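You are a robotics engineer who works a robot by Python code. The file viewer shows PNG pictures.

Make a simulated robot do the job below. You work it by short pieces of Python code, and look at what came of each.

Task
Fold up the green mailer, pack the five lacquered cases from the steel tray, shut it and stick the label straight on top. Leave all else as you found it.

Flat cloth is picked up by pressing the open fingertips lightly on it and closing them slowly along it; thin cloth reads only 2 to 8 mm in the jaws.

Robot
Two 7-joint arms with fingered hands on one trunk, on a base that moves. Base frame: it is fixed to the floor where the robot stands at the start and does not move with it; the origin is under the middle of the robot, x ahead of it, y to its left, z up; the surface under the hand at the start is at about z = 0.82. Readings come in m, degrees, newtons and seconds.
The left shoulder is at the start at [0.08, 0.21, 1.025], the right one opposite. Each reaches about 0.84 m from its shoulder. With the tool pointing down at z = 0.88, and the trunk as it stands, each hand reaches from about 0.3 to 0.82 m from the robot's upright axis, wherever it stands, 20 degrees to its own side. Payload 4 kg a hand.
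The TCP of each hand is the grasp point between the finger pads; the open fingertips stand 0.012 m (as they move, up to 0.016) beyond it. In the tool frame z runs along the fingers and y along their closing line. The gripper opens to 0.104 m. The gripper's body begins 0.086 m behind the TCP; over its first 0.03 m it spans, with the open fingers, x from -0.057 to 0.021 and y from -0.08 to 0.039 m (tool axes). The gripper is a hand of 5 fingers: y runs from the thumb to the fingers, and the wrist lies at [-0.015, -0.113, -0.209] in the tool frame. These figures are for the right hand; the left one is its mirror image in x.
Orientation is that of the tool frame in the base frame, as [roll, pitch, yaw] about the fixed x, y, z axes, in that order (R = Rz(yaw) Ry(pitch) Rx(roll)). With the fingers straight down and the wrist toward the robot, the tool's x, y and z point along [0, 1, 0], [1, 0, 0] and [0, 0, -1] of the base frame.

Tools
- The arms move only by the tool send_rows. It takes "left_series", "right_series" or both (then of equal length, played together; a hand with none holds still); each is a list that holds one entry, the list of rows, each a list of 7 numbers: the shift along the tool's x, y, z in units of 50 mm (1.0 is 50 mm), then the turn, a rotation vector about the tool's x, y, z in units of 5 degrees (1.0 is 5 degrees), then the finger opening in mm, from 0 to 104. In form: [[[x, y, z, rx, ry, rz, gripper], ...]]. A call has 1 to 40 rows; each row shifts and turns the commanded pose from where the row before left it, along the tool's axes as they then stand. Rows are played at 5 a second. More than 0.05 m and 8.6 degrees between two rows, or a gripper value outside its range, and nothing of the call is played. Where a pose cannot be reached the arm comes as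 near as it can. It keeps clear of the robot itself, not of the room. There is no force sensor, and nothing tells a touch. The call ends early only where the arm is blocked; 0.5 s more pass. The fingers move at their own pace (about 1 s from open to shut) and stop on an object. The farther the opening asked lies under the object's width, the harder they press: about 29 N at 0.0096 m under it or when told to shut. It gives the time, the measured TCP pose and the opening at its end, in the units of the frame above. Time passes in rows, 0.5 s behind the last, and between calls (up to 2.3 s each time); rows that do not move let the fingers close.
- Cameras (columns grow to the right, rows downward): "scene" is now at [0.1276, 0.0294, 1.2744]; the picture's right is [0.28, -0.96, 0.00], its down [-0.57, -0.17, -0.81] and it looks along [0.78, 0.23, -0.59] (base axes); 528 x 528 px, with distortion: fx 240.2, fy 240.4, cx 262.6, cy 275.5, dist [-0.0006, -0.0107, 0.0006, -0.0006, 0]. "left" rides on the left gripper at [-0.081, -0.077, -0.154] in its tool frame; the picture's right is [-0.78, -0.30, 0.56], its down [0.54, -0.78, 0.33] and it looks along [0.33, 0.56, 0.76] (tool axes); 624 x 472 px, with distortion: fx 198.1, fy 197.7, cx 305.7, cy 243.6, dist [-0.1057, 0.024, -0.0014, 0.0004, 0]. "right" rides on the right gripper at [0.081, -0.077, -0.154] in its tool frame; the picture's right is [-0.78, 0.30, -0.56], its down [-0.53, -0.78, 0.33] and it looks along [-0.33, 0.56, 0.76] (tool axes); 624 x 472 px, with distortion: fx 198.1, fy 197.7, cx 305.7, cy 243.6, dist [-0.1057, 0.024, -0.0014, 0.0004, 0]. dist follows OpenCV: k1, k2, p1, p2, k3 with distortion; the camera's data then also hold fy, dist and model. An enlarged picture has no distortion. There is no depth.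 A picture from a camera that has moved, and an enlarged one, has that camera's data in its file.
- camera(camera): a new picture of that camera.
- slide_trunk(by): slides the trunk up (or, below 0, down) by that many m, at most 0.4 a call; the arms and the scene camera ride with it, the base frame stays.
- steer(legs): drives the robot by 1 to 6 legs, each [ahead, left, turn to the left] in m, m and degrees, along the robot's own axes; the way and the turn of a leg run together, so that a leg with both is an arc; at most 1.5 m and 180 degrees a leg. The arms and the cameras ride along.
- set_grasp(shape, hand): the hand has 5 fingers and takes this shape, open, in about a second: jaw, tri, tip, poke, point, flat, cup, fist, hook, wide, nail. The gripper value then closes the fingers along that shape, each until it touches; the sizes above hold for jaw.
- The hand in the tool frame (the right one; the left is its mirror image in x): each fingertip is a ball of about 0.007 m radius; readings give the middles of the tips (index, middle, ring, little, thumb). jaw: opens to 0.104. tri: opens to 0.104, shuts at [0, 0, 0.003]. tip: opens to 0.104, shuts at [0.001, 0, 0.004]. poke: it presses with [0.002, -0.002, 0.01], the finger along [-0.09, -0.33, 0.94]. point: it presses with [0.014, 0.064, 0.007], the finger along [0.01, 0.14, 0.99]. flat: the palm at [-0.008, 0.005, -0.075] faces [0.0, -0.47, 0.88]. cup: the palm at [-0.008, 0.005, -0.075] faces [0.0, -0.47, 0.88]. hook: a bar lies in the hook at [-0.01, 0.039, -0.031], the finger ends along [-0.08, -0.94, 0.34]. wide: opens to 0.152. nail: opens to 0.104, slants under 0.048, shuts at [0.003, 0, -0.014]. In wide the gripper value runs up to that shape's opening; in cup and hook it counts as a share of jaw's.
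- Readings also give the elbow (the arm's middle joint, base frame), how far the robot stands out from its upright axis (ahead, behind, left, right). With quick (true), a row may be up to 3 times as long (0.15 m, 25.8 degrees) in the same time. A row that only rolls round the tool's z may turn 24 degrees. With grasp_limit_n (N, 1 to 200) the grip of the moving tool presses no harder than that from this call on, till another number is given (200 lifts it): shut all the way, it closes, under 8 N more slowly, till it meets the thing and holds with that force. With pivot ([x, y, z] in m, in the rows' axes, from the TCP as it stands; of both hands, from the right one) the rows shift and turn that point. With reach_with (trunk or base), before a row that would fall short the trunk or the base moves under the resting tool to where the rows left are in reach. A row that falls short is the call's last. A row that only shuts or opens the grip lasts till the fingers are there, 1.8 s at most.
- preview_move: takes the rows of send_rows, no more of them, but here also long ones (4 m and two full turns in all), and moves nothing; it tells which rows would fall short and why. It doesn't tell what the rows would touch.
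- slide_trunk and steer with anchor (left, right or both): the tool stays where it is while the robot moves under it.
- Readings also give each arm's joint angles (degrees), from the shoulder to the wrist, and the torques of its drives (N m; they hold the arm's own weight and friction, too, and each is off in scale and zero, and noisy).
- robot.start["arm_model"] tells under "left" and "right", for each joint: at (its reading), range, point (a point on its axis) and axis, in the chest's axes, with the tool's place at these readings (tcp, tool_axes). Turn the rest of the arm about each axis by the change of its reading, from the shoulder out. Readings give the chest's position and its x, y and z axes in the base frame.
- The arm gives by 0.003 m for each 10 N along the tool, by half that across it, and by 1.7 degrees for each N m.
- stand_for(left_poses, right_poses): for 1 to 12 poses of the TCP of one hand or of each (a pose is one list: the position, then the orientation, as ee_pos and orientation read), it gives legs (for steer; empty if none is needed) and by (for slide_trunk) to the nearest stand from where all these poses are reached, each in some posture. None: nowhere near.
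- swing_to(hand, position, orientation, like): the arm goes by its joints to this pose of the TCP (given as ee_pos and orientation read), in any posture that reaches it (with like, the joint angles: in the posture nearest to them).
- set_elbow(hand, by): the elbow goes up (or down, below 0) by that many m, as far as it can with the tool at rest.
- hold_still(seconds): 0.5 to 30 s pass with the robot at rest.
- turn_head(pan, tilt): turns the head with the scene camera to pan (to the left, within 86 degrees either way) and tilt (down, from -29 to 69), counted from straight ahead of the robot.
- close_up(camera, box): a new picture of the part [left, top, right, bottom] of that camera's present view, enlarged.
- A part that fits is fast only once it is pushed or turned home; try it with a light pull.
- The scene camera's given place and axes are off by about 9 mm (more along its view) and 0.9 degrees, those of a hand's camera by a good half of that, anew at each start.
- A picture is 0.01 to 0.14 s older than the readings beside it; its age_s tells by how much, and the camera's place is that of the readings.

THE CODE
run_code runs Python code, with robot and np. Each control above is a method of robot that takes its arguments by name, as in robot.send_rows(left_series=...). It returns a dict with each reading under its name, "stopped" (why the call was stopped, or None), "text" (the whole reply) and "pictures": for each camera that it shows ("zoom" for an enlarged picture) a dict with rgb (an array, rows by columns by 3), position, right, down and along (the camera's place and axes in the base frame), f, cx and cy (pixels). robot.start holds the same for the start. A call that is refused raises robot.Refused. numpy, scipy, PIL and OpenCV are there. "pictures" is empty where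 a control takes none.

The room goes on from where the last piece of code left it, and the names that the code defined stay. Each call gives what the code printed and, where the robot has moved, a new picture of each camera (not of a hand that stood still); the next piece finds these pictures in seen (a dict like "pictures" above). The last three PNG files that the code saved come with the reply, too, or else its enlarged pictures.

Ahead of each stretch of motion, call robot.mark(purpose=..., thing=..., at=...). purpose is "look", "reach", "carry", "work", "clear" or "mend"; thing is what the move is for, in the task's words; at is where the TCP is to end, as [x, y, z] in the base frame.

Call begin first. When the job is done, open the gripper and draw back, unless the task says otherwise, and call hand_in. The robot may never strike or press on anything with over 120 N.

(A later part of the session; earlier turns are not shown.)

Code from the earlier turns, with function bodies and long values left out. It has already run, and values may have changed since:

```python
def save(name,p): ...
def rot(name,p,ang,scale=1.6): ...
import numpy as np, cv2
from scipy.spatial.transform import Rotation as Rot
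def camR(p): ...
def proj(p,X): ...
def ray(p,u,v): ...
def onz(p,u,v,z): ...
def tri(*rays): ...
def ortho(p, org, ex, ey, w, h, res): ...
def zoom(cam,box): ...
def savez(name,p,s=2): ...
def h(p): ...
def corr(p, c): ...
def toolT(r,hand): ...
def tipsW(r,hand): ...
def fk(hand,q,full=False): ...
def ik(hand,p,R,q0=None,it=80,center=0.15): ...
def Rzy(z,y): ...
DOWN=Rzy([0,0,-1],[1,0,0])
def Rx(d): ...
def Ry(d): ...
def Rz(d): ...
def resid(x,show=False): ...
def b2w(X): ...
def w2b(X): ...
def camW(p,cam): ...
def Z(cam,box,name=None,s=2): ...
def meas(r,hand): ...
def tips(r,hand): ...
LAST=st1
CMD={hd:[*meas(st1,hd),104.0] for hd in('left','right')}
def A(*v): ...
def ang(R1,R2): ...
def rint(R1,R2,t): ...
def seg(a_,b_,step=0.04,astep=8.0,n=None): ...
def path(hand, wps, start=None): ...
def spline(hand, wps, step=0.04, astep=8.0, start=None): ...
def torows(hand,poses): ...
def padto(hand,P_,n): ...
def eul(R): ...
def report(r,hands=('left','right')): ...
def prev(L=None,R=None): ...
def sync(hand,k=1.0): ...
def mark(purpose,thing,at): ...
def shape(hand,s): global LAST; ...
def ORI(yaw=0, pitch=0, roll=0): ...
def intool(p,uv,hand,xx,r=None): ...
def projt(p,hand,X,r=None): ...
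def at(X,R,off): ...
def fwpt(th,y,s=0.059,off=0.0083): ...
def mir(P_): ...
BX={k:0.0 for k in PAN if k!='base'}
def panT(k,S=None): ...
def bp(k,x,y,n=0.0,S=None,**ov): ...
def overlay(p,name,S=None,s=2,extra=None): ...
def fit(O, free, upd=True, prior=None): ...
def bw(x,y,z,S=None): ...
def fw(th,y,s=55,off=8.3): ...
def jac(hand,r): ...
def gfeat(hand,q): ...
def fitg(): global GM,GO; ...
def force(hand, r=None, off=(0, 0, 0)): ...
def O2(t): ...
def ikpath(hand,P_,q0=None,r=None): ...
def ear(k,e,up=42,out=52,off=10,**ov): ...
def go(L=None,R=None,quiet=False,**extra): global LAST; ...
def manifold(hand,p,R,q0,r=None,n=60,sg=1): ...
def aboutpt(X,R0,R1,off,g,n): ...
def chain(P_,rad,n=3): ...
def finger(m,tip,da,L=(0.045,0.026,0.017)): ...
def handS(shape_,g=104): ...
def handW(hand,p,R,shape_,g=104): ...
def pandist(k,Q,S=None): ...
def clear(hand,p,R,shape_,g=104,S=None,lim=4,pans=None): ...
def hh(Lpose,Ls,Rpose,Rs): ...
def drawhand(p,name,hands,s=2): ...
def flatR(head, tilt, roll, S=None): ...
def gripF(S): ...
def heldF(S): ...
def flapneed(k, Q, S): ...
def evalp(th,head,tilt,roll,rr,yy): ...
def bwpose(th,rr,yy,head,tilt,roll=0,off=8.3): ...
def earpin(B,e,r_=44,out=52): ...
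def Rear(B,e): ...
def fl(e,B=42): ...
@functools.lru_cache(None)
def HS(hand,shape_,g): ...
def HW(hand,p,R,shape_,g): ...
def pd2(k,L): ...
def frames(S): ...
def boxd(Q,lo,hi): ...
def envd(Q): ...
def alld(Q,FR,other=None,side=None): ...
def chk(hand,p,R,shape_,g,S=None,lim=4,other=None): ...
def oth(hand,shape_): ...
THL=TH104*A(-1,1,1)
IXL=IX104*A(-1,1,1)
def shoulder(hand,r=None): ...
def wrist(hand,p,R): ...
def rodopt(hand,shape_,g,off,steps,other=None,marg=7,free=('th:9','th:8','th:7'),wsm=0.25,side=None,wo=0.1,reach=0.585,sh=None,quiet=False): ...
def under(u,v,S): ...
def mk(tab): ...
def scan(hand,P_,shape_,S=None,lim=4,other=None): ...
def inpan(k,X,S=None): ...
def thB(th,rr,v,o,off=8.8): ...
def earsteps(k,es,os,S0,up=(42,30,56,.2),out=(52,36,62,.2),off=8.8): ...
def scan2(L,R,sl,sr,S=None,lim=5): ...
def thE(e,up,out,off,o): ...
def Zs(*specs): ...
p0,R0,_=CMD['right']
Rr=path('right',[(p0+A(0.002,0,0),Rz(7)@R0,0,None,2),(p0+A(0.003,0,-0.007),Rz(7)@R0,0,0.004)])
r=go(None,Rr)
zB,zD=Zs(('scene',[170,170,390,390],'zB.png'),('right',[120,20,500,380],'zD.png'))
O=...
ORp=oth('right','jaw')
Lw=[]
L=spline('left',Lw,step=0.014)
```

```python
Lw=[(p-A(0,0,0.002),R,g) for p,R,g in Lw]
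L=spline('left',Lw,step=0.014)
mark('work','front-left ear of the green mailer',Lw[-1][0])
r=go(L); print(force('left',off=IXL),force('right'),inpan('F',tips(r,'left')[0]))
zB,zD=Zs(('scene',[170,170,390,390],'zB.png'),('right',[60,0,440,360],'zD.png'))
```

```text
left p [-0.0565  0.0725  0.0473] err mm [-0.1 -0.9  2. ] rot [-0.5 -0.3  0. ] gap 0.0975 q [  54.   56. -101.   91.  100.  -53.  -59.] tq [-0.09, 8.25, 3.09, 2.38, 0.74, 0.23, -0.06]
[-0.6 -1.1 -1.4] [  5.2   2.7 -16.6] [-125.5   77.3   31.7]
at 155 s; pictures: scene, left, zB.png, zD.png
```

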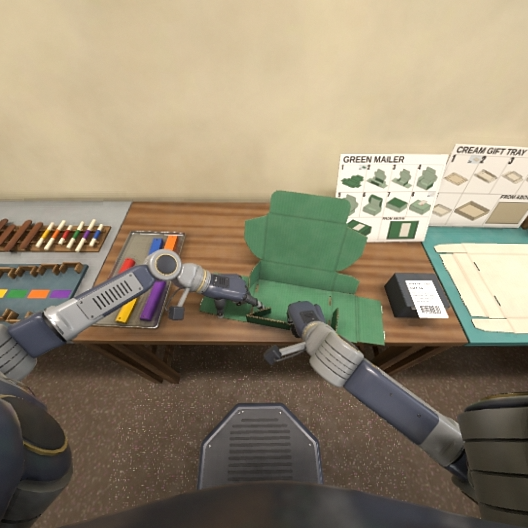

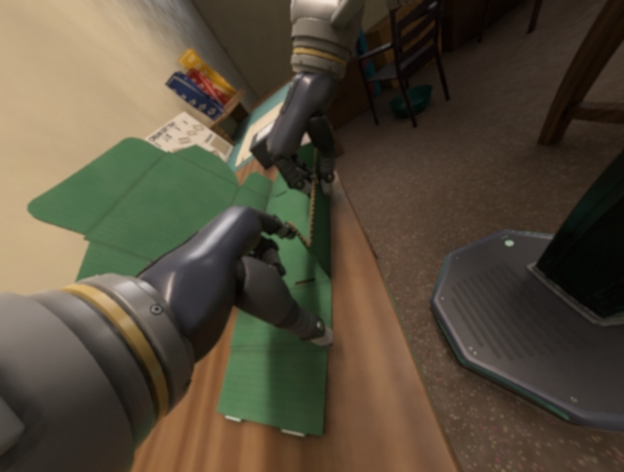

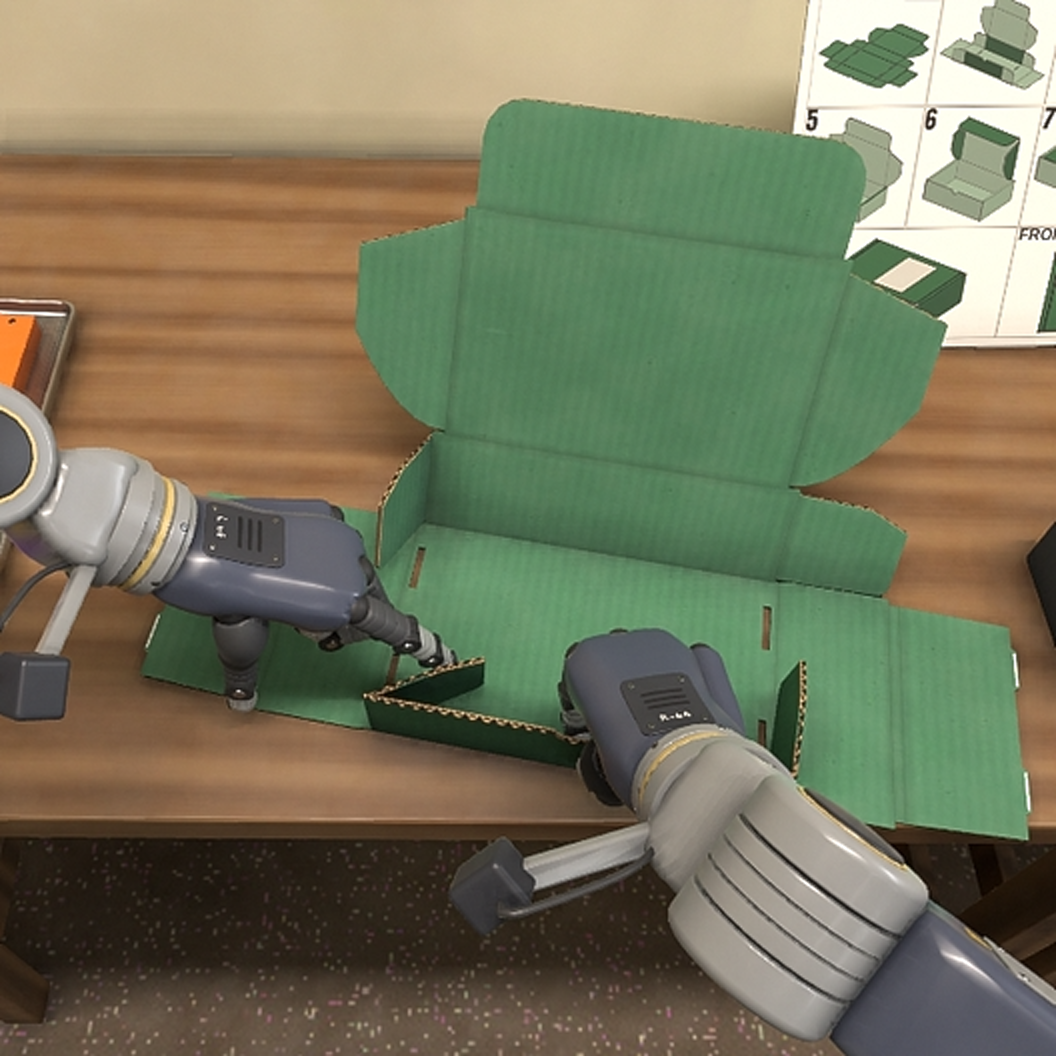

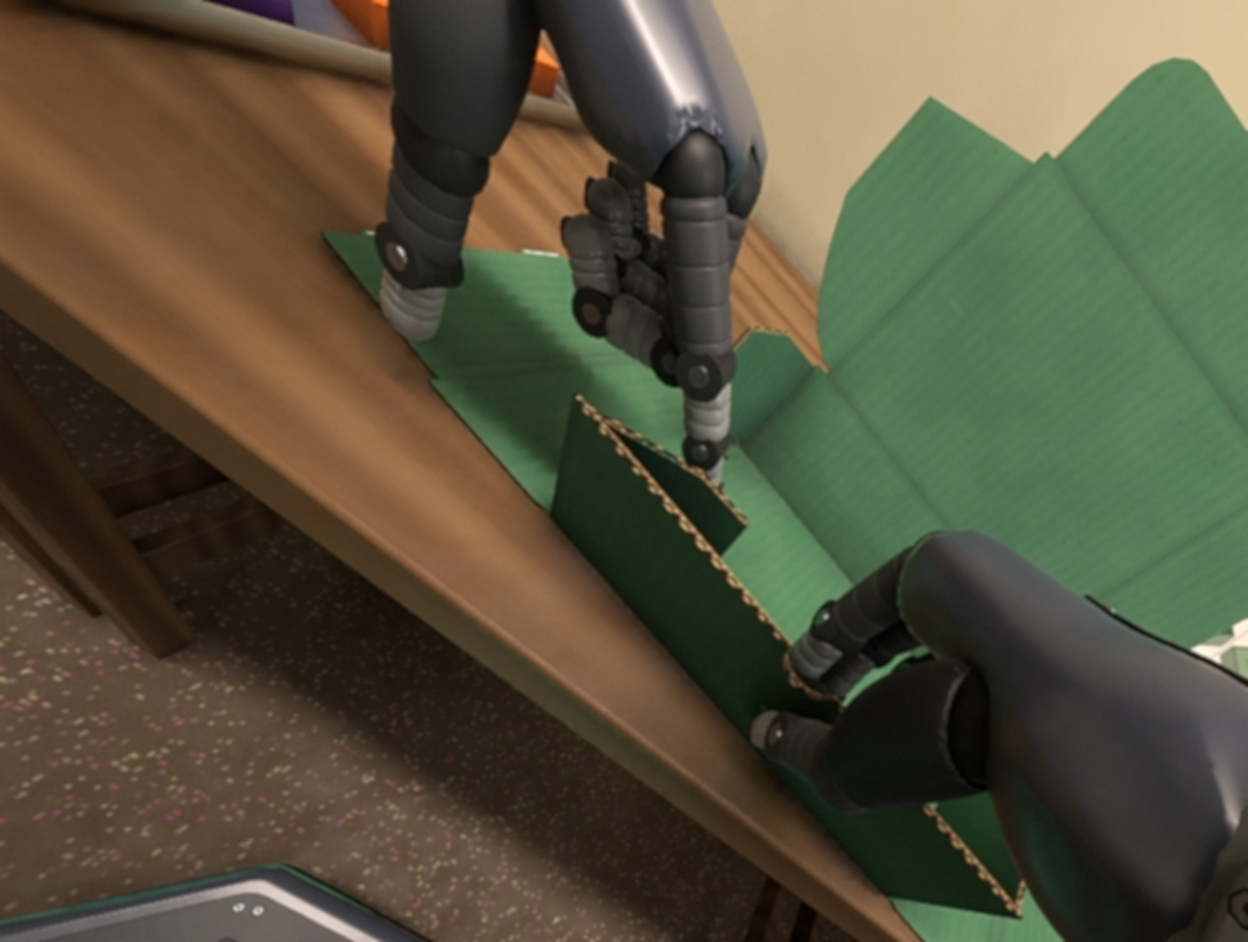

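```python
BX.update(eFL=82)
def tilted(S,t):
    d=Rz(S['yaw'])@A(74.7*(1-np.cos(np.radians(t))),0,74.7*np.sin(np.radians(t)))
    return dict(S,ry=t,x=S['x']+d[0],y=S['y']+d[1],z=S['z']+d[2])
def carry(pose,S0,S1,k='base'):
    R0_,t0_=panT(k,S0); R1_,t1_=panT(k,S1); D=R1_@R0_.T
    return (D@(pose[0]-t0_)+t1_,D@pose[1],pose[2])
FLATS=dict(BX); ST=tilted(BX,10.5); ST['sL']=0
pR0=(*meas(LAST,'right'),0); pRT=carry(pR0,BX,ST); print(pRT[0])
ORt=HW('right',pRT[0],pRT[1],'jaw',2)
def side(S,a,b,s='L'): return dict(S,**{'s'+s:a,'p'+s:b,'i'+s:b})
def inn(S,d,x,off=8.3,s='L'): return bp('i'+s,x,(194+d)*(1 if s=='L' else -1),-off,S=S)
print(bp('iL',-45,261,-1.25,S=ST))
def entry(u,v,z=0.0115,S=ST):
    p=bp('iL',v,194+u,0,S=S); return A(p[0],p[1],z)
for o in[(-30,10,-42),(-45,20,-30),(-12,0,-45)]:
    We=rodopt('left','tip',104,IXL,[dict(n=o,S=ST,pt=entry,u=(62,60,64,1),v=(-48,-56,-40,.3),o=o)],ORt,free=('f0:9','f0:8','f0:7'),wo=0.04,marg=6)
    print(ikpath('left',We))
```

```text
[-0.0882 -0.0695  0.0632]
[-0.004   0.1927  0.0226]
(-30, 10, -42) [ 64. -55.  -2.  -4. -44.] [-0.071  0.199  0.016] reach 0.361 c29 | f0:7-iL -1 f0:9-table 4 f3:1-tray 5
[(array([  95.,   58., -126.,   99.,  100.,  -25.,   -4.]), np.float64(0.0), np.float64(0.0))]
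(-45, 20, -30) [ 63. -51.  63. -89.  -4.] [-0.014  0.195  0.069] reach 0.523 c23 | f0:7-iL 3 f0:9-table 3
[(array([ 49.,  61., -93.,  52., 117., -91.,  59.]), np.float64(0.0), np.float64(0.0))]
(-12, 0, -45) [ 64. -53.  13.  -9. -47.] [-0.07   0.188  0.019] reach 0.343 c26 | f0:7-iL -1 f0:9-table 4
[(array([  92.,   63., -134.,  103.,   84.,   -9.,   27.]), np.float64(0.0), np.float64(0.0))]
at 155 s; pictures: none, as the robot has not moved
```

```python
def envd(Q):
    return {'table':boxd(Q,(-0.126,-1,-0.05),(0.5,1,0)),'tray':np.minimum(boxd(Q,(-0.085,0.287,-0.05),(0.305,0.525,0.015)),boxd(Q,(-0.065,0.308,-0.05),(0.26,0.48,0.023))),'printer':boxd(Q,(-0.09,-0.495,-0.05),(0.055,-0.365,0.073)),
            'sheet':np.maximum((0.225+0.3*Q[:,2]-Q[:,0])*.95,Q[:,1]+0.235)*1000-Q[:,3]*1000,'wall':(0.44-Q[:,0]-Q[:,3])*1000}
for o in[(-12,0,-45),(-20,0,-45),(-30,5,-42),(-30,10,-40),(-40,10,-35),(-40,18,-35)]:
    R=ORI(*o); p=at(entry(60,-50,0.012),R,IXL); print(o,p.round(3),(p+R@THL).round(3),chk('left',p,R,'tip',104,ST,12,ORt),ikpath('left',[(p,R,104)])[0][0])
```

```text
(-12, 0, -45) [-0.066  0.202  0.013] [-0.124  0.213  0.012] f0:6-iL -7 th:9-table 5 f3:1-tray 11 [  96.   51. -118.   92.  106.  -38.  -20.]
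(-20, 0, -45) [-0.063  0.21   0.013] [-0.119  0.229  0.012] f0:6-iL -7 th:9-table 5 f3:2-tray 10 [  92.   47. -109.   86.  105.  -52.  -25.]
(-30, 5, -42) [-0.06   0.216  0.01 ] [-0.113  0.241  0.004] f0:6-iL -7 th:9-table -3 f3:8-tray 8 [  90.   44. -104.   82.  105.  -58.  -34.]
(-30, 10, -40) [-0.061  0.213  0.006] [-0.115  0.235 -0.004] f0:6-iL -7 th:9-table -11 f3:8-tray 7 [  95.   45. -110.   85.  107.  -51.  -39.]
(-40, 10, -35) [-0.056  0.222  0.006] [-0.104  0.254 -0.005] f0:6-iL -8 th:9-table -12 f3:7-tray 8 [  88.   44. -101.   81.  104.  -61.  -44.]
(-40, 18, -35) [-0.058  0.217 -0.001] [-0.107  0.244 -0.018] f0:6-iL -7 th:9-table -25 f3:8-tray 3 [  95.   41. -106.   81.  109.  -56.  -52.]
at 155 s; pictures: none, as the robot has not moved
```

```python
def toO(R):
    e=Rot.from_matrix(R@DOWN.T).as_euler('ZXY',degrees=True); return (e[0],-e[2],e[1])
Ren=ORI(-18,-4,-44); pen_=at(entry(82,-50,0.013),Ren,IXL); print(pen_,chk('left',pen_,Ren,'tip',104,ST,14,ORt))
p0,R0,_=CMD['left']
def ixE(e,up,out,off,o):
    R=ORI(*o); return (at(ear('eFL',e,up,out,off),R,IXL),R,104)
L=spline('left',[ixE(120,51,45,9,(-86,12,-3)),ixE(84,53,44,12,(-84,10,-3)),(A(-0.045,0.165,0.062),ORI(-60,4,-20),104),(pen_+A(0,0.002,0.028),rint(ORI(-60,4,-20),Ren,.85),104),(pen_,Ren,104)],step=0.03)
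Rr=[tuple(CMD['right'])]*4+path('right',[(*pR0[:2],0,None,2),(*pRT[:2],0,0.005)])
print(len(L),len(Rr)); scan2(L,Rr,'tip','jaw',lambda i:tilted(BX,np.clip((i-6)/6,0,1)*10.5),lim=6); prev(L,Rr)
```

```text
[-0.0581  0.2318  0.0174] f0:9-iL 8 f0:9-table 6 f3:3-tray -1
12 12
0 L [-0.037  0.093  0.051] f0:6-eFL 4 | R [-0.098 -0.065  0.027] f0:9-F -6 | hh 80
1 L [-0.034  0.122  0.054] f0:9-eFL -0 | R [-0.098 -0.065  0.027] f0:9-F -6 | hh 108
2 L [-0.035  0.136  0.057]  | R [-0.098 -0.065  0.027] f0:9-F -6 | hh 125
3 L [-0.038  0.146  0.06 ]  | R [-0.098 -0.065  0.027] f0:9-F -6 | hh 137
4 L [-0.042  0.155  0.061]  | R [-0.097 -0.067  0.031] f0:9-F -5 | hh 149
5 L [-0.045  0.166  0.062]  | R [-0.097 -0.068  0.036] f0:9-F -4 | hh 164
6 L [-0.048  0.181  0.061]  | R [-0.095 -0.068  0.04 ] th:9-F -4 | hh 182
7 L [-0.052  0.199  0.06 ]  | R [-0.094 -0.068  0.045] th:9-F -4 | hh 204
8 L [-0.055  0.216  0.056]  | R [-0.092 -0.069  0.049] th:9-F -4 | hh 226
9 L [-0.057  0.229  0.052]  | R [-0.091 -0.069  0.054] th:9-F -4 | hh 245
10 L [-0.058  0.234  0.045]  | R [-0.09  -0.069  0.059] th:9-F -4 | hh 257
11 L [-0.058  0.232  0.017] f0:9-table 6 f3:3-tray -1 | R [-0.088 -0.069  0.063] th:9-F -3 | hh 268
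every row is in reach
left fingertips at the last pose, as now bent (base frame): [[0.858, 0.46, 0.833], [0.848, 0.527, 0.865], [0.858, 0.542, 0.861], [0.865, 0.552, 0.857], [0.779, 0.534, 0.839]]
right fingertips at the last pose, as now bent (base frame): [[0.695, 0.23, 0.881], [0.686, 0.214, 0.881], [0.678, 0.199, 0.886], [0.68, 0.182, 0.894], [0.681, 0.228, 0.883]]
at 157 s; pictures: scene
```

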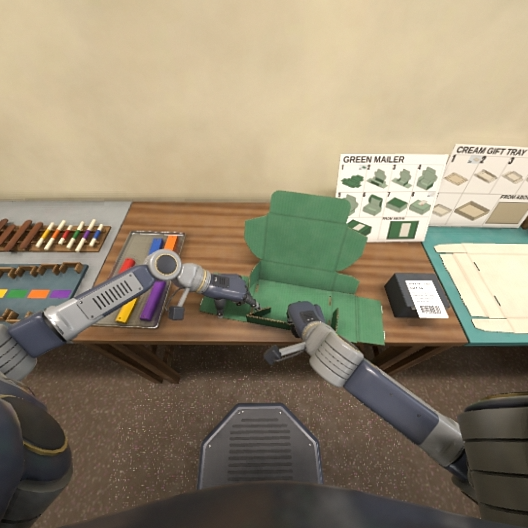

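```python
ST=tilted(BX,13.5); ST['sL']=0; pRT=carry(pR0,BX,ST); ORt=HW('right',pRT[0],pRT[1],'jaw',2)
Ren=ORI(-18,-3,-41); pen_=at(entry(81,-52,0.020),Ren,IXL); print(pen_,chk('left',pen_,Ren,'tip',104,ST,14,ORt),bp('iL',-52,261,-1.25,S=ST))
L=spline('left',[ixE(120,51,45,9,(-86,12,-3)),ixE(84,53,44,12,(-84,10,-3)),(A(-0.045,0.165,0.066),ORI(-60,4,-20),104),(pen_+A(0,0.002,0.03),rint(ORI(-60,4,-20),Ren,.85),104),(pen_,Ren,104)],step=0.028)
Rr=[tuple(CMD['right'])]*3+path('right',[(*pR0[:2],0,None,1),(*pRT[:2],0,0.005)])
print(len(L),len(Rr)); scan2(L,None,'tip','jaw',ST,lim=6)
mark('reach','left side wall of the green mailer',pen_)
r=go(L,Rr); print(force('right'))
zB,zD,zL=Zs(('scene',[170,170,390,390],'zB.png'),('right',[60,0,440,360],'zD.png'),('left',[140,100,500,420],'zL.png'))
```

```text
[-0.0607  0.2304  0.0239] f0:9-iL 8 f0:9-table 13 f3:3-tray 9 [-0.0094  0.1938  0.0304]
12 12
0 L [-0.038  0.092  0.051] f0:3-eFL -4 th:9-iL -4 | R [-0.097 -0.068  0.036]  | hh 81
1 L [-0.034  0.119  0.054] f0:9-eFL -1 th:9-iL 3 | R [-0.097 -0.068  0.036]  | hh 108
left p [-0.0596  0.2327  0.0249] err mm [1.1 2.4 1. ] rot [-0.5  0.1 -0.1] gap 0.0964 q [  90.   55. -111.   89.  108.  -49.  -23.] tq [0.01, 7.57, 2.96, 2.53, 0.47, 0.18, -0.09]
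right p [-0.085  -0.0712  0.0709] err mm [-0.1 -1.   0.2] rot [-0.1 -0.1 -0.2] gap 0.0 q [-86.  -8.  62. 123.   2. -87.  20.] tq [0.59, 2.87, 2.51, 5.61, -0.31, 0.5, -0.06]
[ 0.8 -0.1  0.4]
at 162 s; pictures: scene, right, left, zB.png, zD.png, zL.png
```

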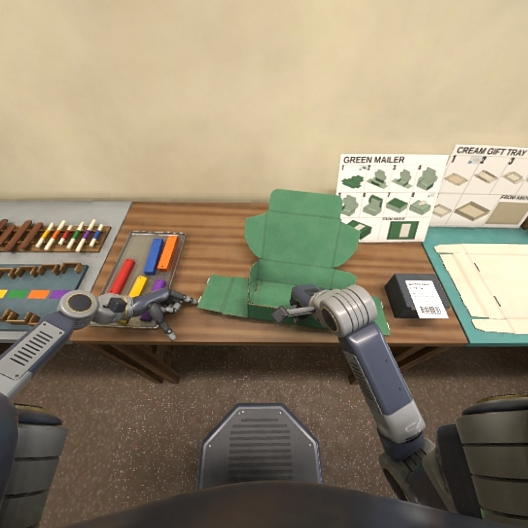

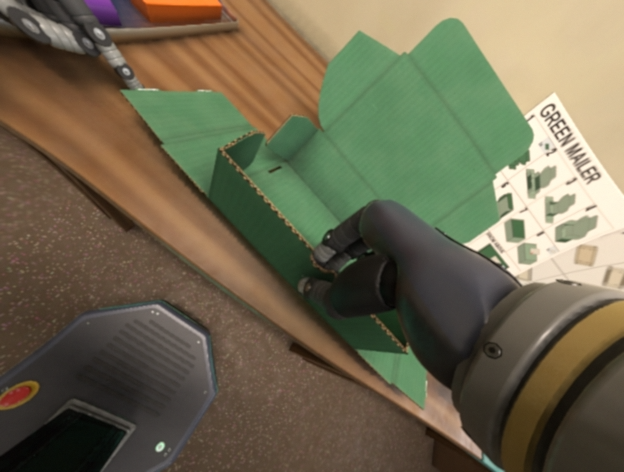

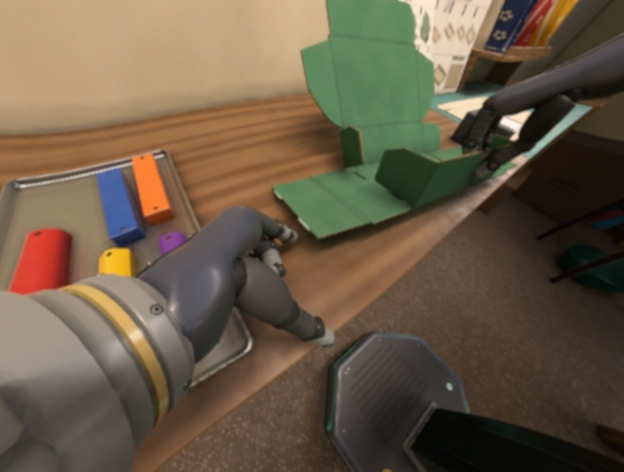

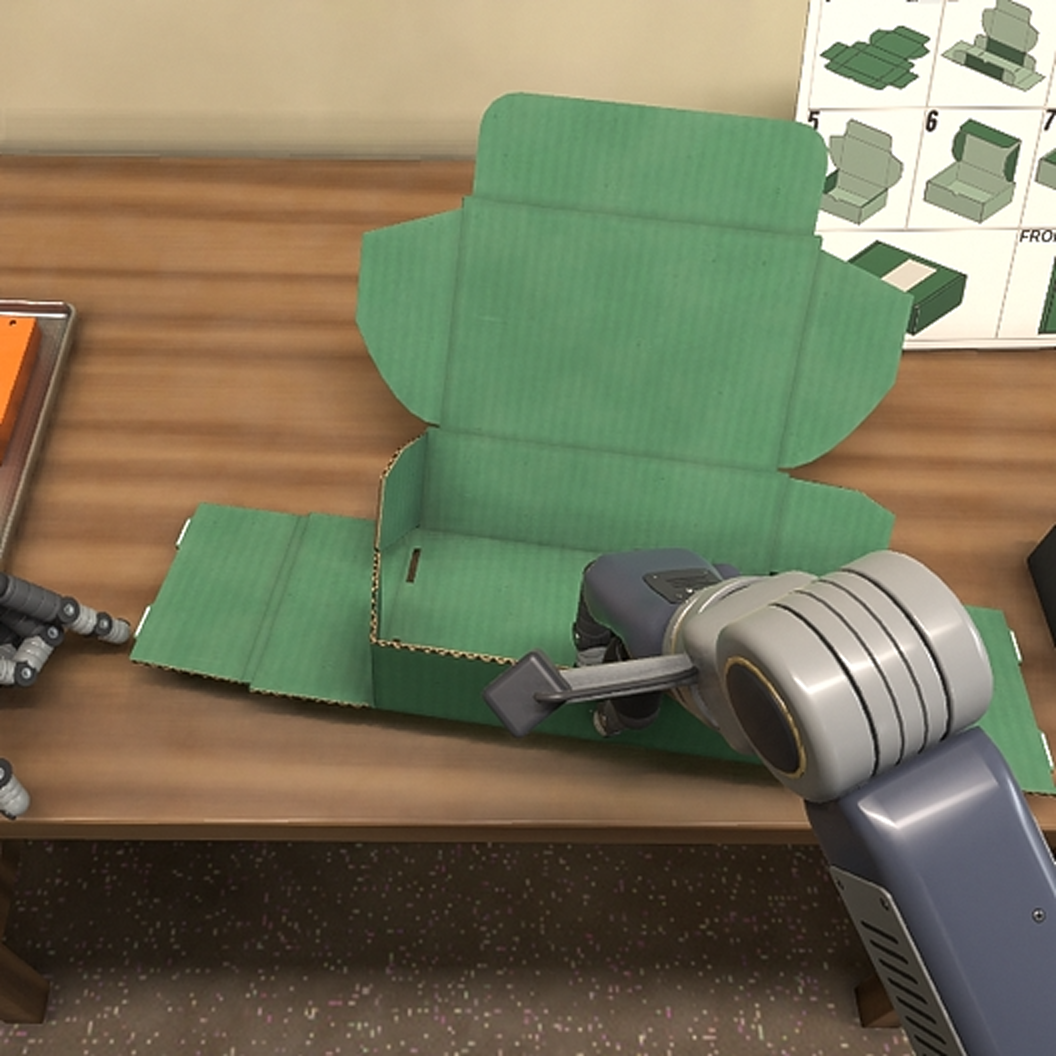

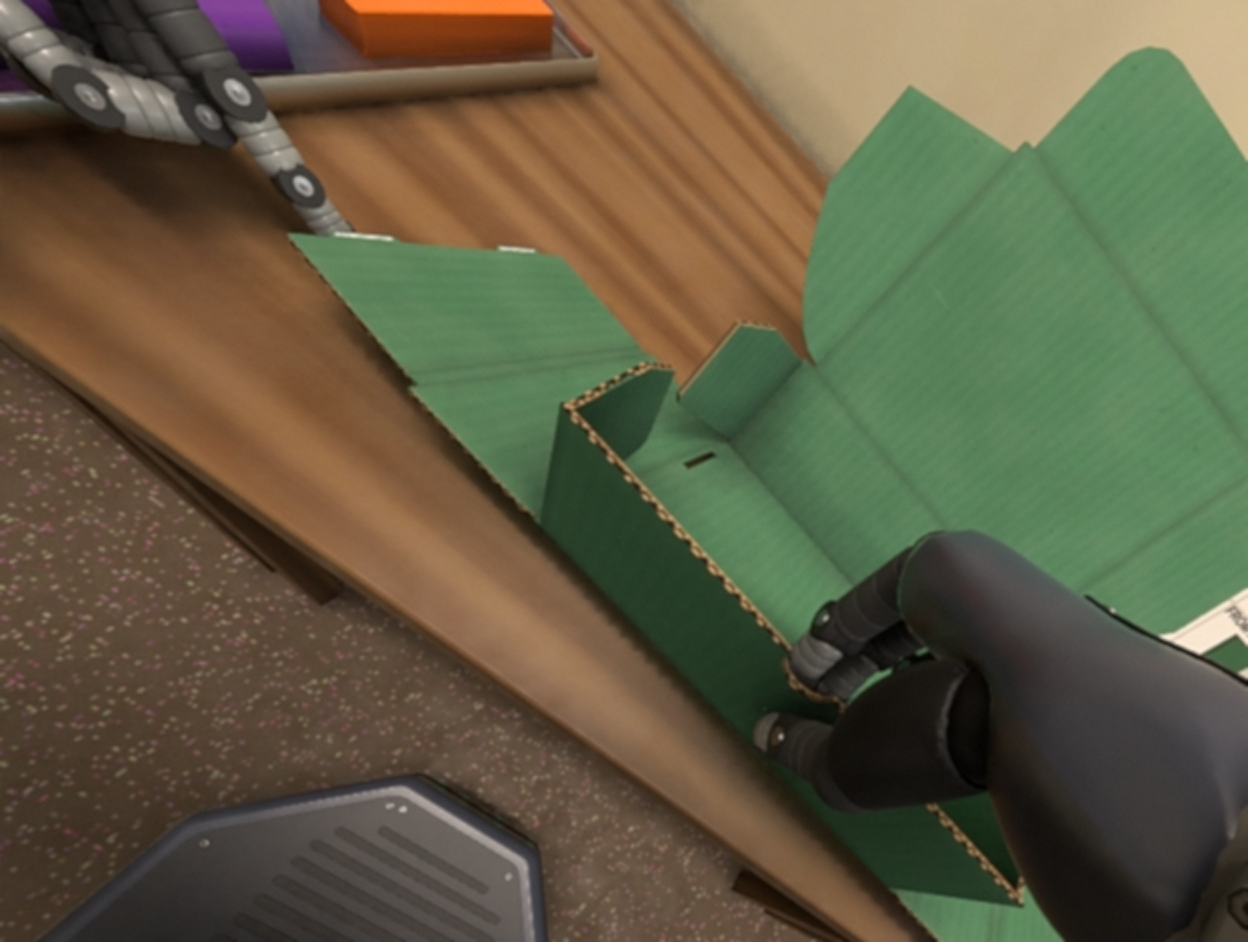

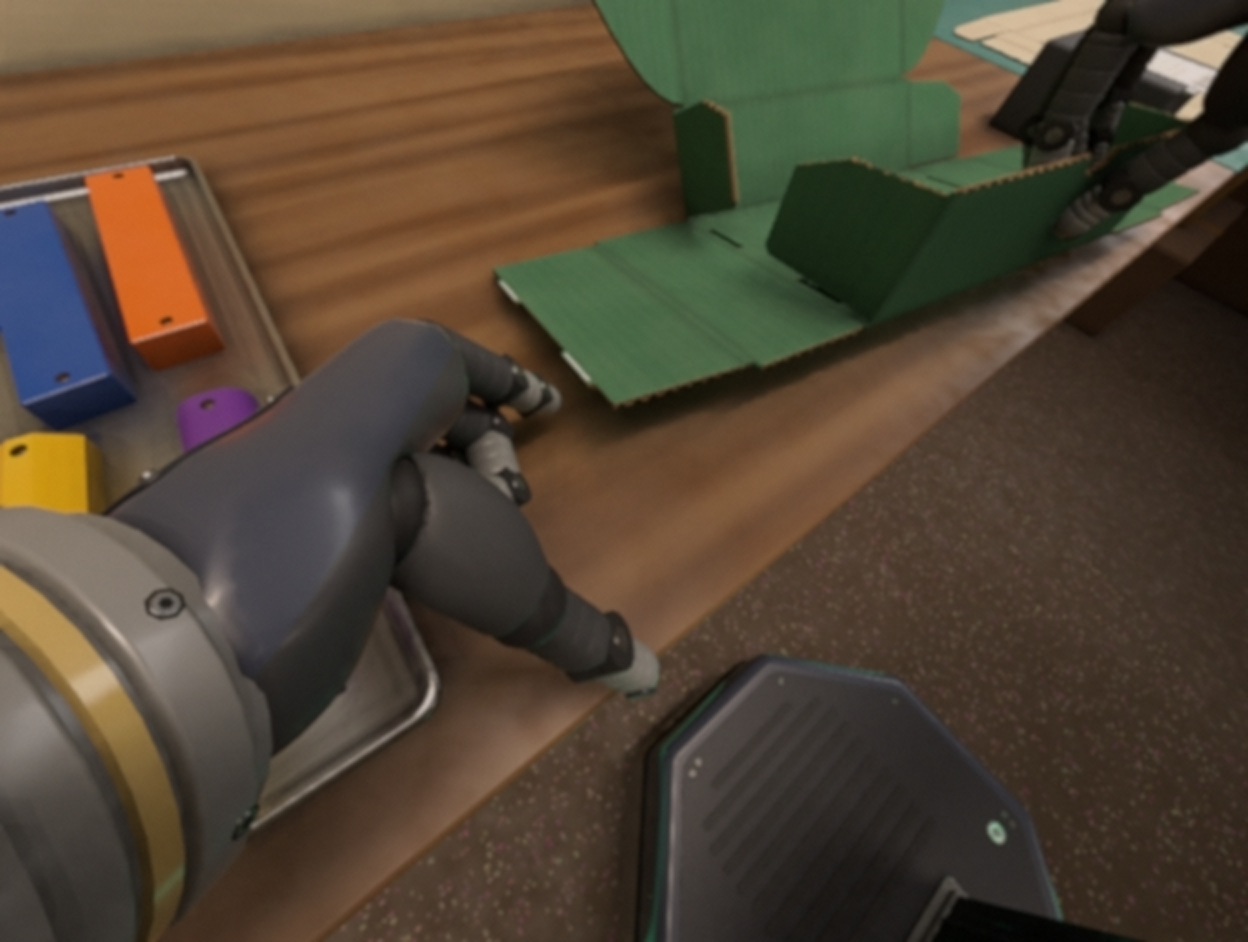

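```python
BX.update(ST)
O=[(zB,(130,658),'iL',(-68.4,261)),(zB,(200,503),'iL',(68.4,261)),(zB,(1003,612),'iR',(68.4,-261)),(zB,(364,234),'dL',(261.5,167)),(zB,(913,295),'dR',(261.5,-167)),(zB,(464,197),'lid',(289.5,107.5)),(zB,(822,237),'lid',(289.5,-107.5)),(zB,(373,640),'F',(-143,115)),(zB,(374,707),'F',(-75,116)),
(zD,(290,235),'iL',(-68.4,261)),(zD,(557,256),'iL',(68.4,261)),(zD,(566,405),'F',(-143,115)),(zD,(1020,901),'F',(-143,-115)),(zD,(1027,143),'lid',(289.5,107.5)),(zD,(672,367),'eFL',(-125.4,185)),(zD,(738,322),'eBL',(126.5,185)),
(zL,(616,404),'iL',(-68.4,261)),(zL,(495,271),'iL',(68.4,261)),(zL,(757,365),'sL',(-75.5,188)),(zL,(948,196),'F',(-143,115)),(zL,(797,165),'eFL',(-125.4,185)),(zL,(730,117),'eBL',(126.5,185))]
fit(O,['x','y','z','yaw','ry','rx','B','lid','F','eBL','eFL','sL'])
print(bp('iL',-52,261,-1.25),bp('iL',-52,264,-1.25),tips(r,'left')[0],inpan('iL',tips(r,'left')[0]))
print(inpan('F',meas(r,'right')[0]))
overlay(zL,'o3.png')
```

```text
{'x': -13.0, 'y': -71.2, 'z': 19.0, 'yaw': -9.7, 'ry': 13.5, 'rx': -0.1, 'B': 66.6, 'lid': -3.6, 'F': 81.2, 'eBL': 76.1, 'eFL': 80.8, 'sL': 1.0} res mm [1.2 0.6 2.2 1.3 0.3 0.4 0.4 1.2 0.4 0.8 3.1 0.2 1.3 1.2 0.7 1.  1.2 2.  1.1 2.2 1.3 0.9]
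[-0.0188  0.1946  0.0321] [-0.0183  0.1975  0.0321] [-0.0082  0.2117  0.0209] [-42.  279.6 -10.6]
[-109.1  -12.1   -1.2]
at 162 s; pictures: o3.png
```

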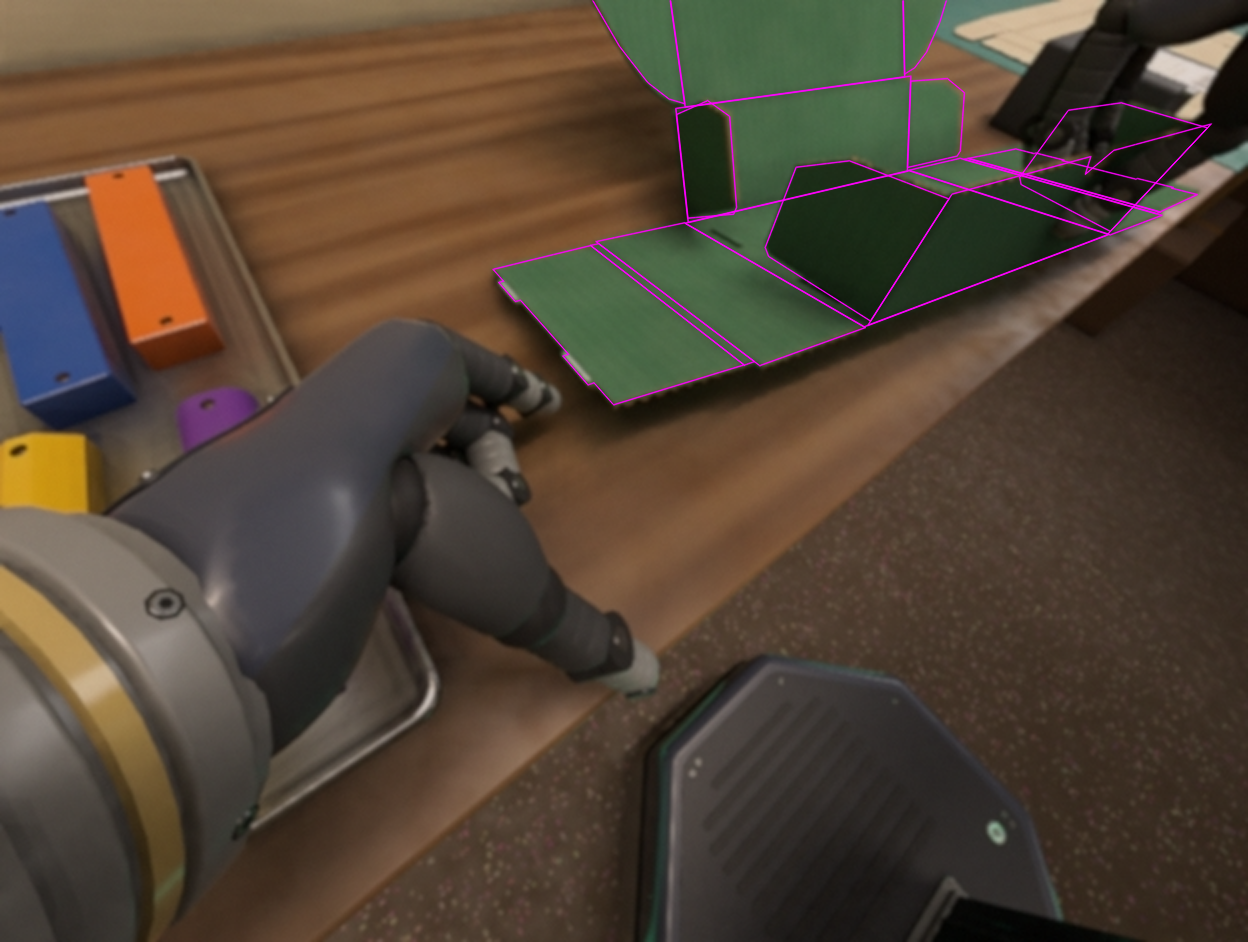

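```python
def untilt(S):
    t=S['ry']; d=Rz(S['yaw'])@A(74.7*(1-np.cos(np.radians(t))),0,0)
    return dict(S,ry=0,rx=0,x=S['x']-d[0],y=S['y']-d[1],z=2)
STm=dict(BX); SF=untilt(BX); print({k:round(SF[k],1) for k in('x','y','yaw')})
pRf=carry((*meas(LAST,'right'),0),STm,SF); print(pRf[0],toO(pRf[1]))
ORf=HW('right',pRf[0],pRf[1],'jaw',2)
R90=ORI(SF['yaw']-90,48,0); st=[]
for a,f_,d,x in[(14,0.02,58,-42),(25,.12,57,-40),(38,.3,55,-36),(52,.52,53,-31),(66,.72,52,-26),(78,.88,51,-22),(89,1,50,-18)]:
    S=side(SF,a,0.2*a); S.update(eBL=max(76,a),eFL=max(81,a))
    st.append(dict(n=a,S=S,pt=(lambda u,v,S=S:inn(S,u,v)),u=(d,d-4,d+2,.5),v=(x,x-6,x+6,.5),o=toO(rint(Ren,R90,f_))))
W1=rodopt('left','tip',104,IXL,st,ORf,free=('f0:9','f0:8','f0:7','f0:6'),side={'iL':-1},wo=0.25,marg=5,wsm=0.1)
print([q[0].astype(int).tolist() for q in ikpath('left',W1)])
```

```text
{'x': np.float64(-15.1), 'y': np.float64(-70.8), 'yaw': -9.7}
[-0.0971 -0.0692  0.0359] (np.float64(8.327347084973166), np.float64(7.531159026204349), np.float64(0.5366589042028379))
14 [ 60. -42. -20.   0. -54.] [-0.067  0.207  0.034] reach 0.422 c9 | f0:7-iL -3
25 [ 59. -40. -31.   8. -45.] [-0.065  0.199  0.057] reach 0.393 c2 | f0:7-iL -2
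38 [ 55. -36. -50.  21. -37.] [-0.057  0.185  0.074] reach 0.398 c0 | f0:9-iL -0
52 [ 53. -31. -69.  34. -28.] [-0.044  0.161  0.084] reach 0.427 c0 | f0:9-iL -1
66 [ 52. -26. -83.  42. -17.] [-0.03   0.129  0.09 ] reach 0.458 c0 | f0:9-iL -1
78 [ 51. -22. -93.  46.  -8.] [-0.018  0.097  0.089] reach 0.486 c0 | f0:9-iL -0
89 [  50.  -18. -100.   48.   -0.] [-0.009  0.067  0.083] reach 0.510 c0 | f0:9-iL 0
[[94, 43, -105, 83, 109, -60, -26], [94, 44, -103, 91, 103, -60, -28], [90, 39, -95, 90, 103, -68, -41], [78, 32, -81, 82, 105, -78, -59], [63, 32, -70, 73, 109, -84, -75], [49, 34, -62, 65, 113, -88, -89], [37, 36, -56, 56, 114, -91, -100]]
at 162 s; pictures: none, as the robot has not moved
```

```python
Rin=ORI(-18,-2,-47); pin_=at(entry(61,-43,0.0225,STm),Rin,IXL); print(pin_,chk('left',pin_,Rin,'tip',104,STm,8))
L1=path('left',[(pin_,Rin,104,0.009)])
L2=path('left',[(*W1[0],None,7)],start=L1[-1])
L3=spline('left',W1[1:4],step=0.02,start=L2[-1])
pRp=(pRf[0]+A(0,0,-0.0095),pRf[1],0)
Rr=[tuple(CMD['right'])]*len(L1)+path('right',[(*pRf,None,6),(*pRp,None,2)])
L=L1+L2+L3; print(len(L1),len(L3),len(Rr))
mark('work','left side wall of the green mailer',W1[3][0])
r=go(L,Rr); print(force('left',off=IXL),force('right'))
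zB,zD,zL=Zs(('scene',[170,170,390,390],'zB.png'),('right',[60,0,440,360],'zD.png'),('left',[140,100,500,420],'zL.png'))
```

```text
[-0.0642  0.2095  0.0252] f0:7-iL -8
3 6 11
left p [-0.0434  0.1618  0.0862] err mm [0.4 0.9 2. ] rot [-0.5  0.2  0.2] gap 0.0921 q [ 80.  43. -95.  82. 120. -68. -64.] tq [-0.71, 6.29, 2.46, 3.8, 0.97, -0.17, 0.02]
right p [-0.0962 -0.0696  0.0354] err mm [ 0.9 -0.4  9. ] rot [ 0.2 -0.9 -0.1] gap 0.0 q [-83. -30.  35. 122. -16. -65.  50.] tq [1.18, -1.6, 2.21, 0.37, 0.22, -0.6, -0.2]
[ 0.  -2.8 -1.6] [  3.7   0.9 -15.3]
at 168 s; pictures: scene, right, left, zB.png, zD.png, zL.png
```

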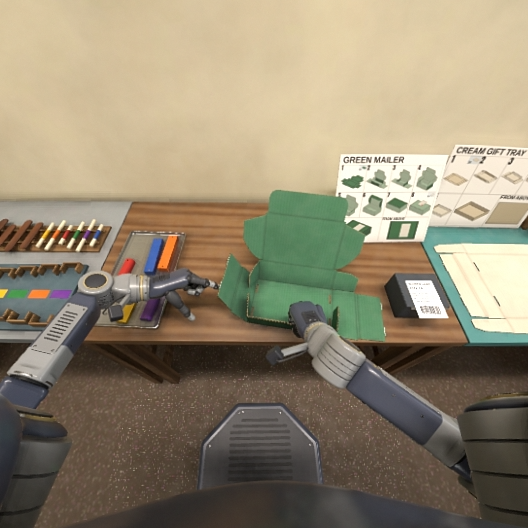

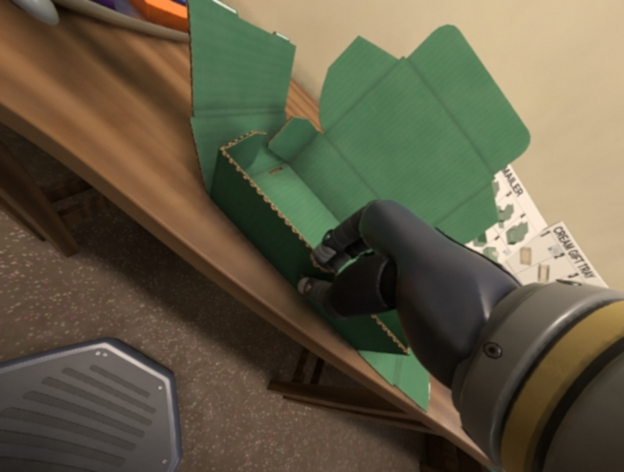

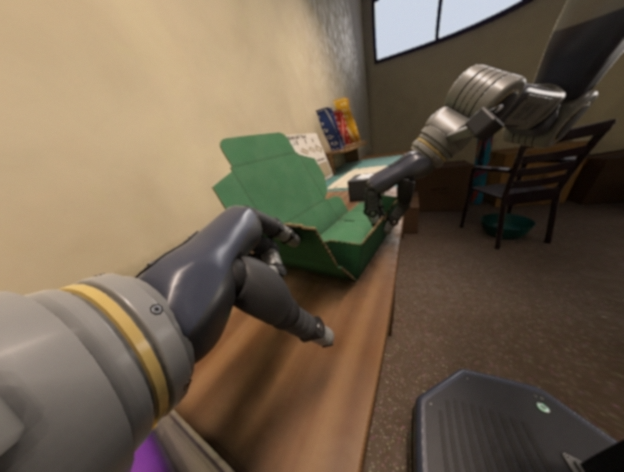

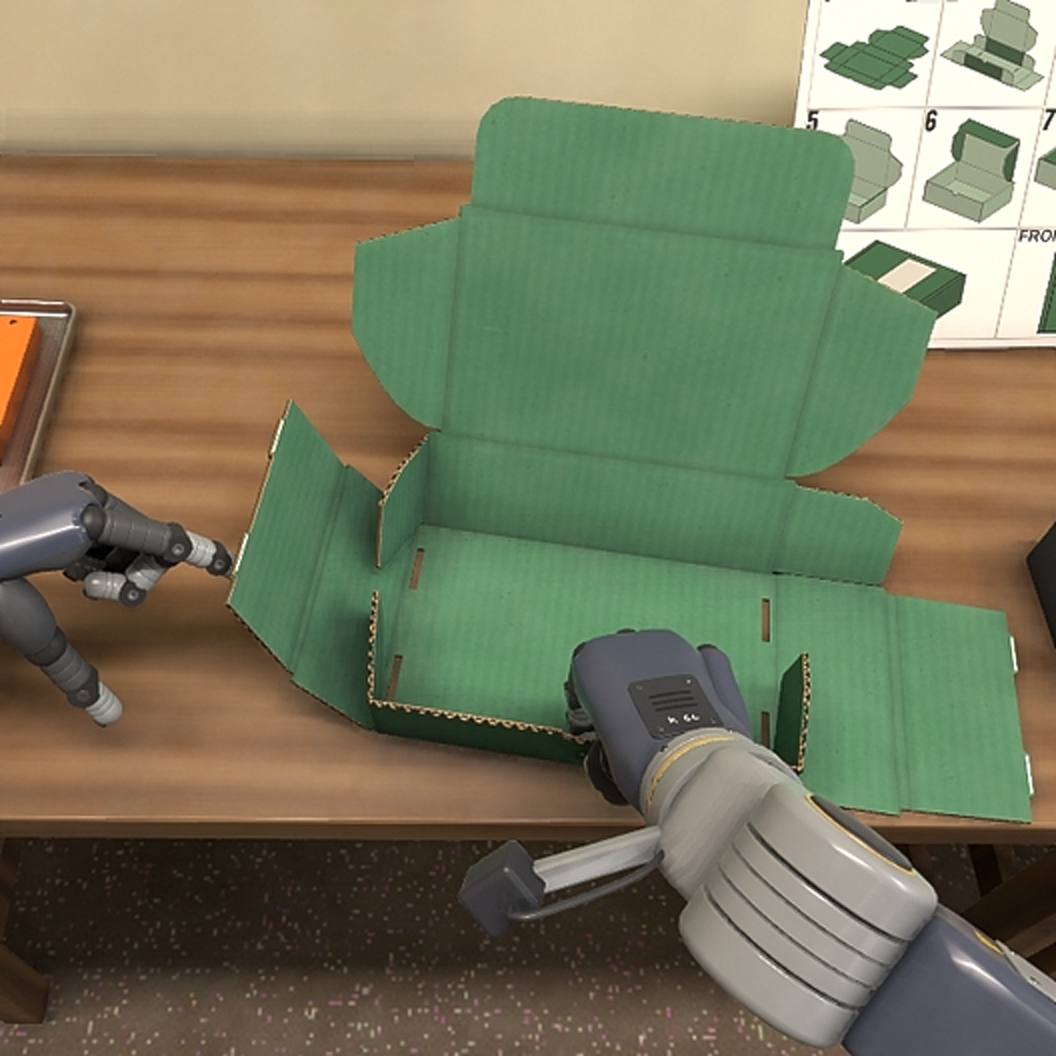

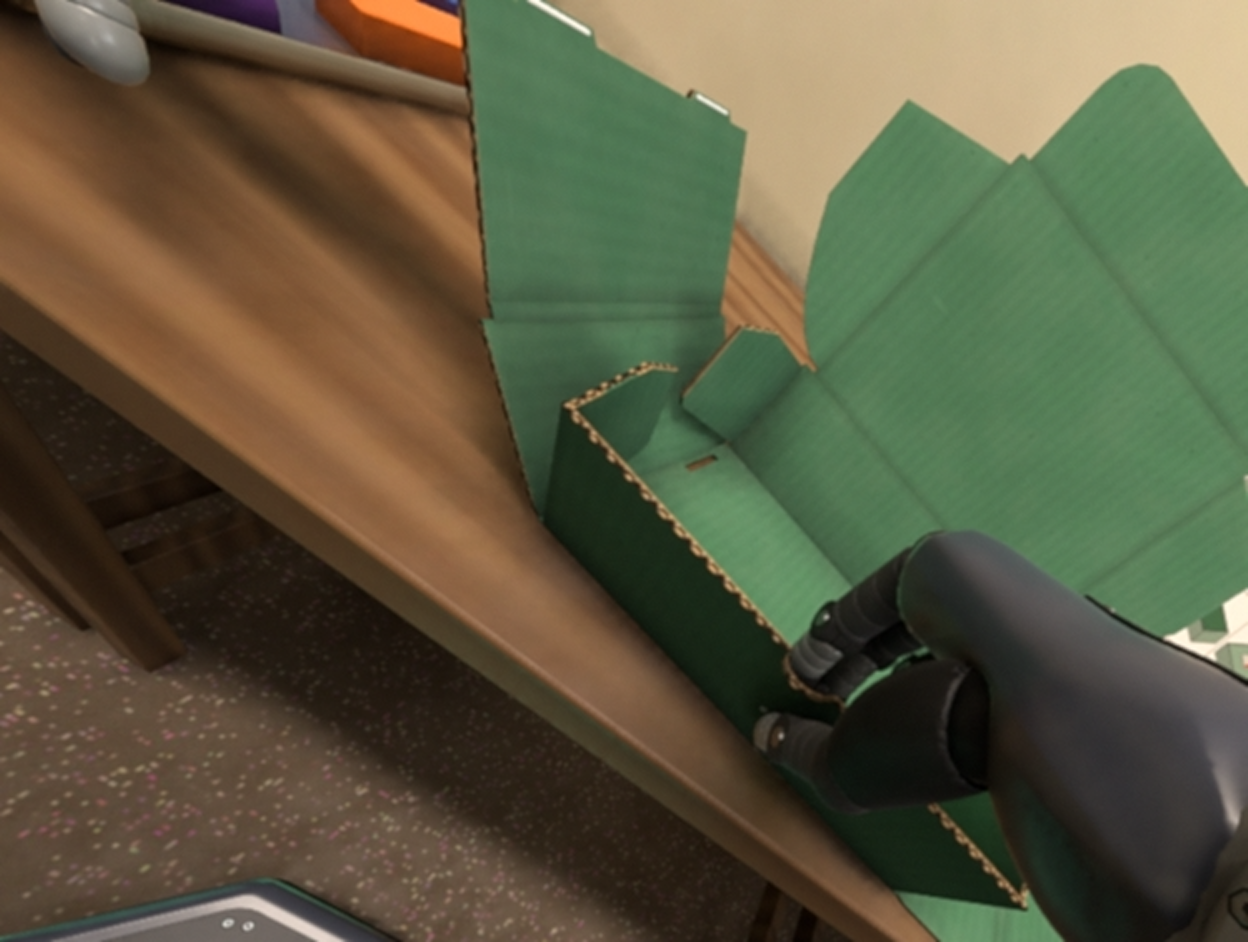

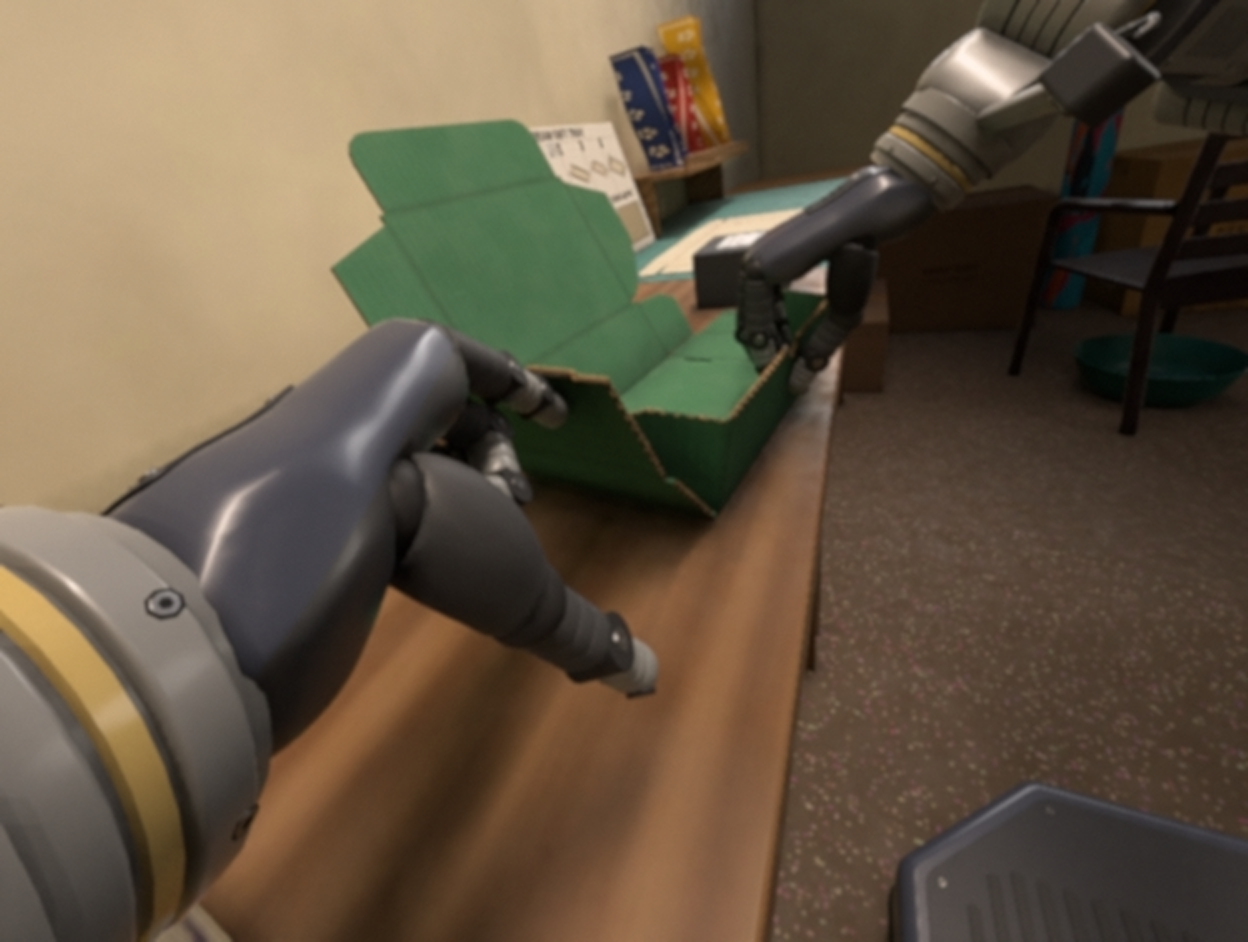

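```python
BX.update(side(SF,45,12))
O=[(zB,(228,603),'iL',(-68.4,261)),(zB,(290,401),'iL',(68.4,261)),(zB,(292,680),'sL',(-75.5,188)),(zB,(350,467),'sL',(75.5,188)),(zB,(1004,613),'iR',(68.4,-261)),(zB,(1031,822),'iR',(-68.4,-261)),(zB,(356,243),'dL',(261.5,167)),(zB,(936,314),'dR',(261.5,-167)),(zB,(462,206),'lid',(289.5,107.5)),(zB,(843,251),'lid',(289.5,-107.5)),(zB,(372,701),'F',(-143,115)),(zB,(374,731),'F',(-75,116)),(zB,(375,592),'eFL',(-125.4,185)),(zB,(380,508),'eBL',(126.5,185)),
(zD,(746,131),'iL',(68.4,261)),(zD,(484,320),'sL',(-75.5,188)),(zD,(566,405),'F',(-143,115)),(zD,(1025,905),'F',(-143,-115)),(zD,(1023,155),'lid',(289.5,107.5)),(zD,(677,369),'eFL',(-125.4,185)),(zD,(741,327),'eBL',(126.5,185)),
(zL,(610,380),'iL',(-68.4,261)),(zL,(672,481),'sL',(-75.5,188)),(zL,(733,418),'F',(-143,115)),(zL,(715,516),'sL',(-75.5,117.7))]
fit(O,['x','y','yaw','B','lid','F','eBL','eFL','sL','pL','iL'])
print(inpan('iL',tips(r,'left')[0]),inpan('base',tips(r,'left')[0]))
p,R=meas(r,'left'); print(((tips(r,'left')[0]-p)@R*1000).round(1))
overlay(zD,'o2.png')
```

```text
{'x': -13.9, 'y': -72.3, 'yaw': -10.1, 'B': 66.4, 'lid': -3.8, 'F': 79.7, 'eBL': 75.5, 'eFL': 80.7, 'sL': 51.7, 'pL': -16.5, 'iL': 33.4} res mm [0.7 0.4 1.  1.7 2.1 1.2 0.9 2.  1.2 0.8 1.9 1.8 0.2 0.7 1.5 1.7 2.  3.2 0.7 0.6 0.4 1.8 1.6 2.2 3.6]
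[-38.7 247.4  -9.5] [-38.7 194.5 104.9]
[-0.3 48.3  4.8]
at 168 s; pictures: o2.png
```

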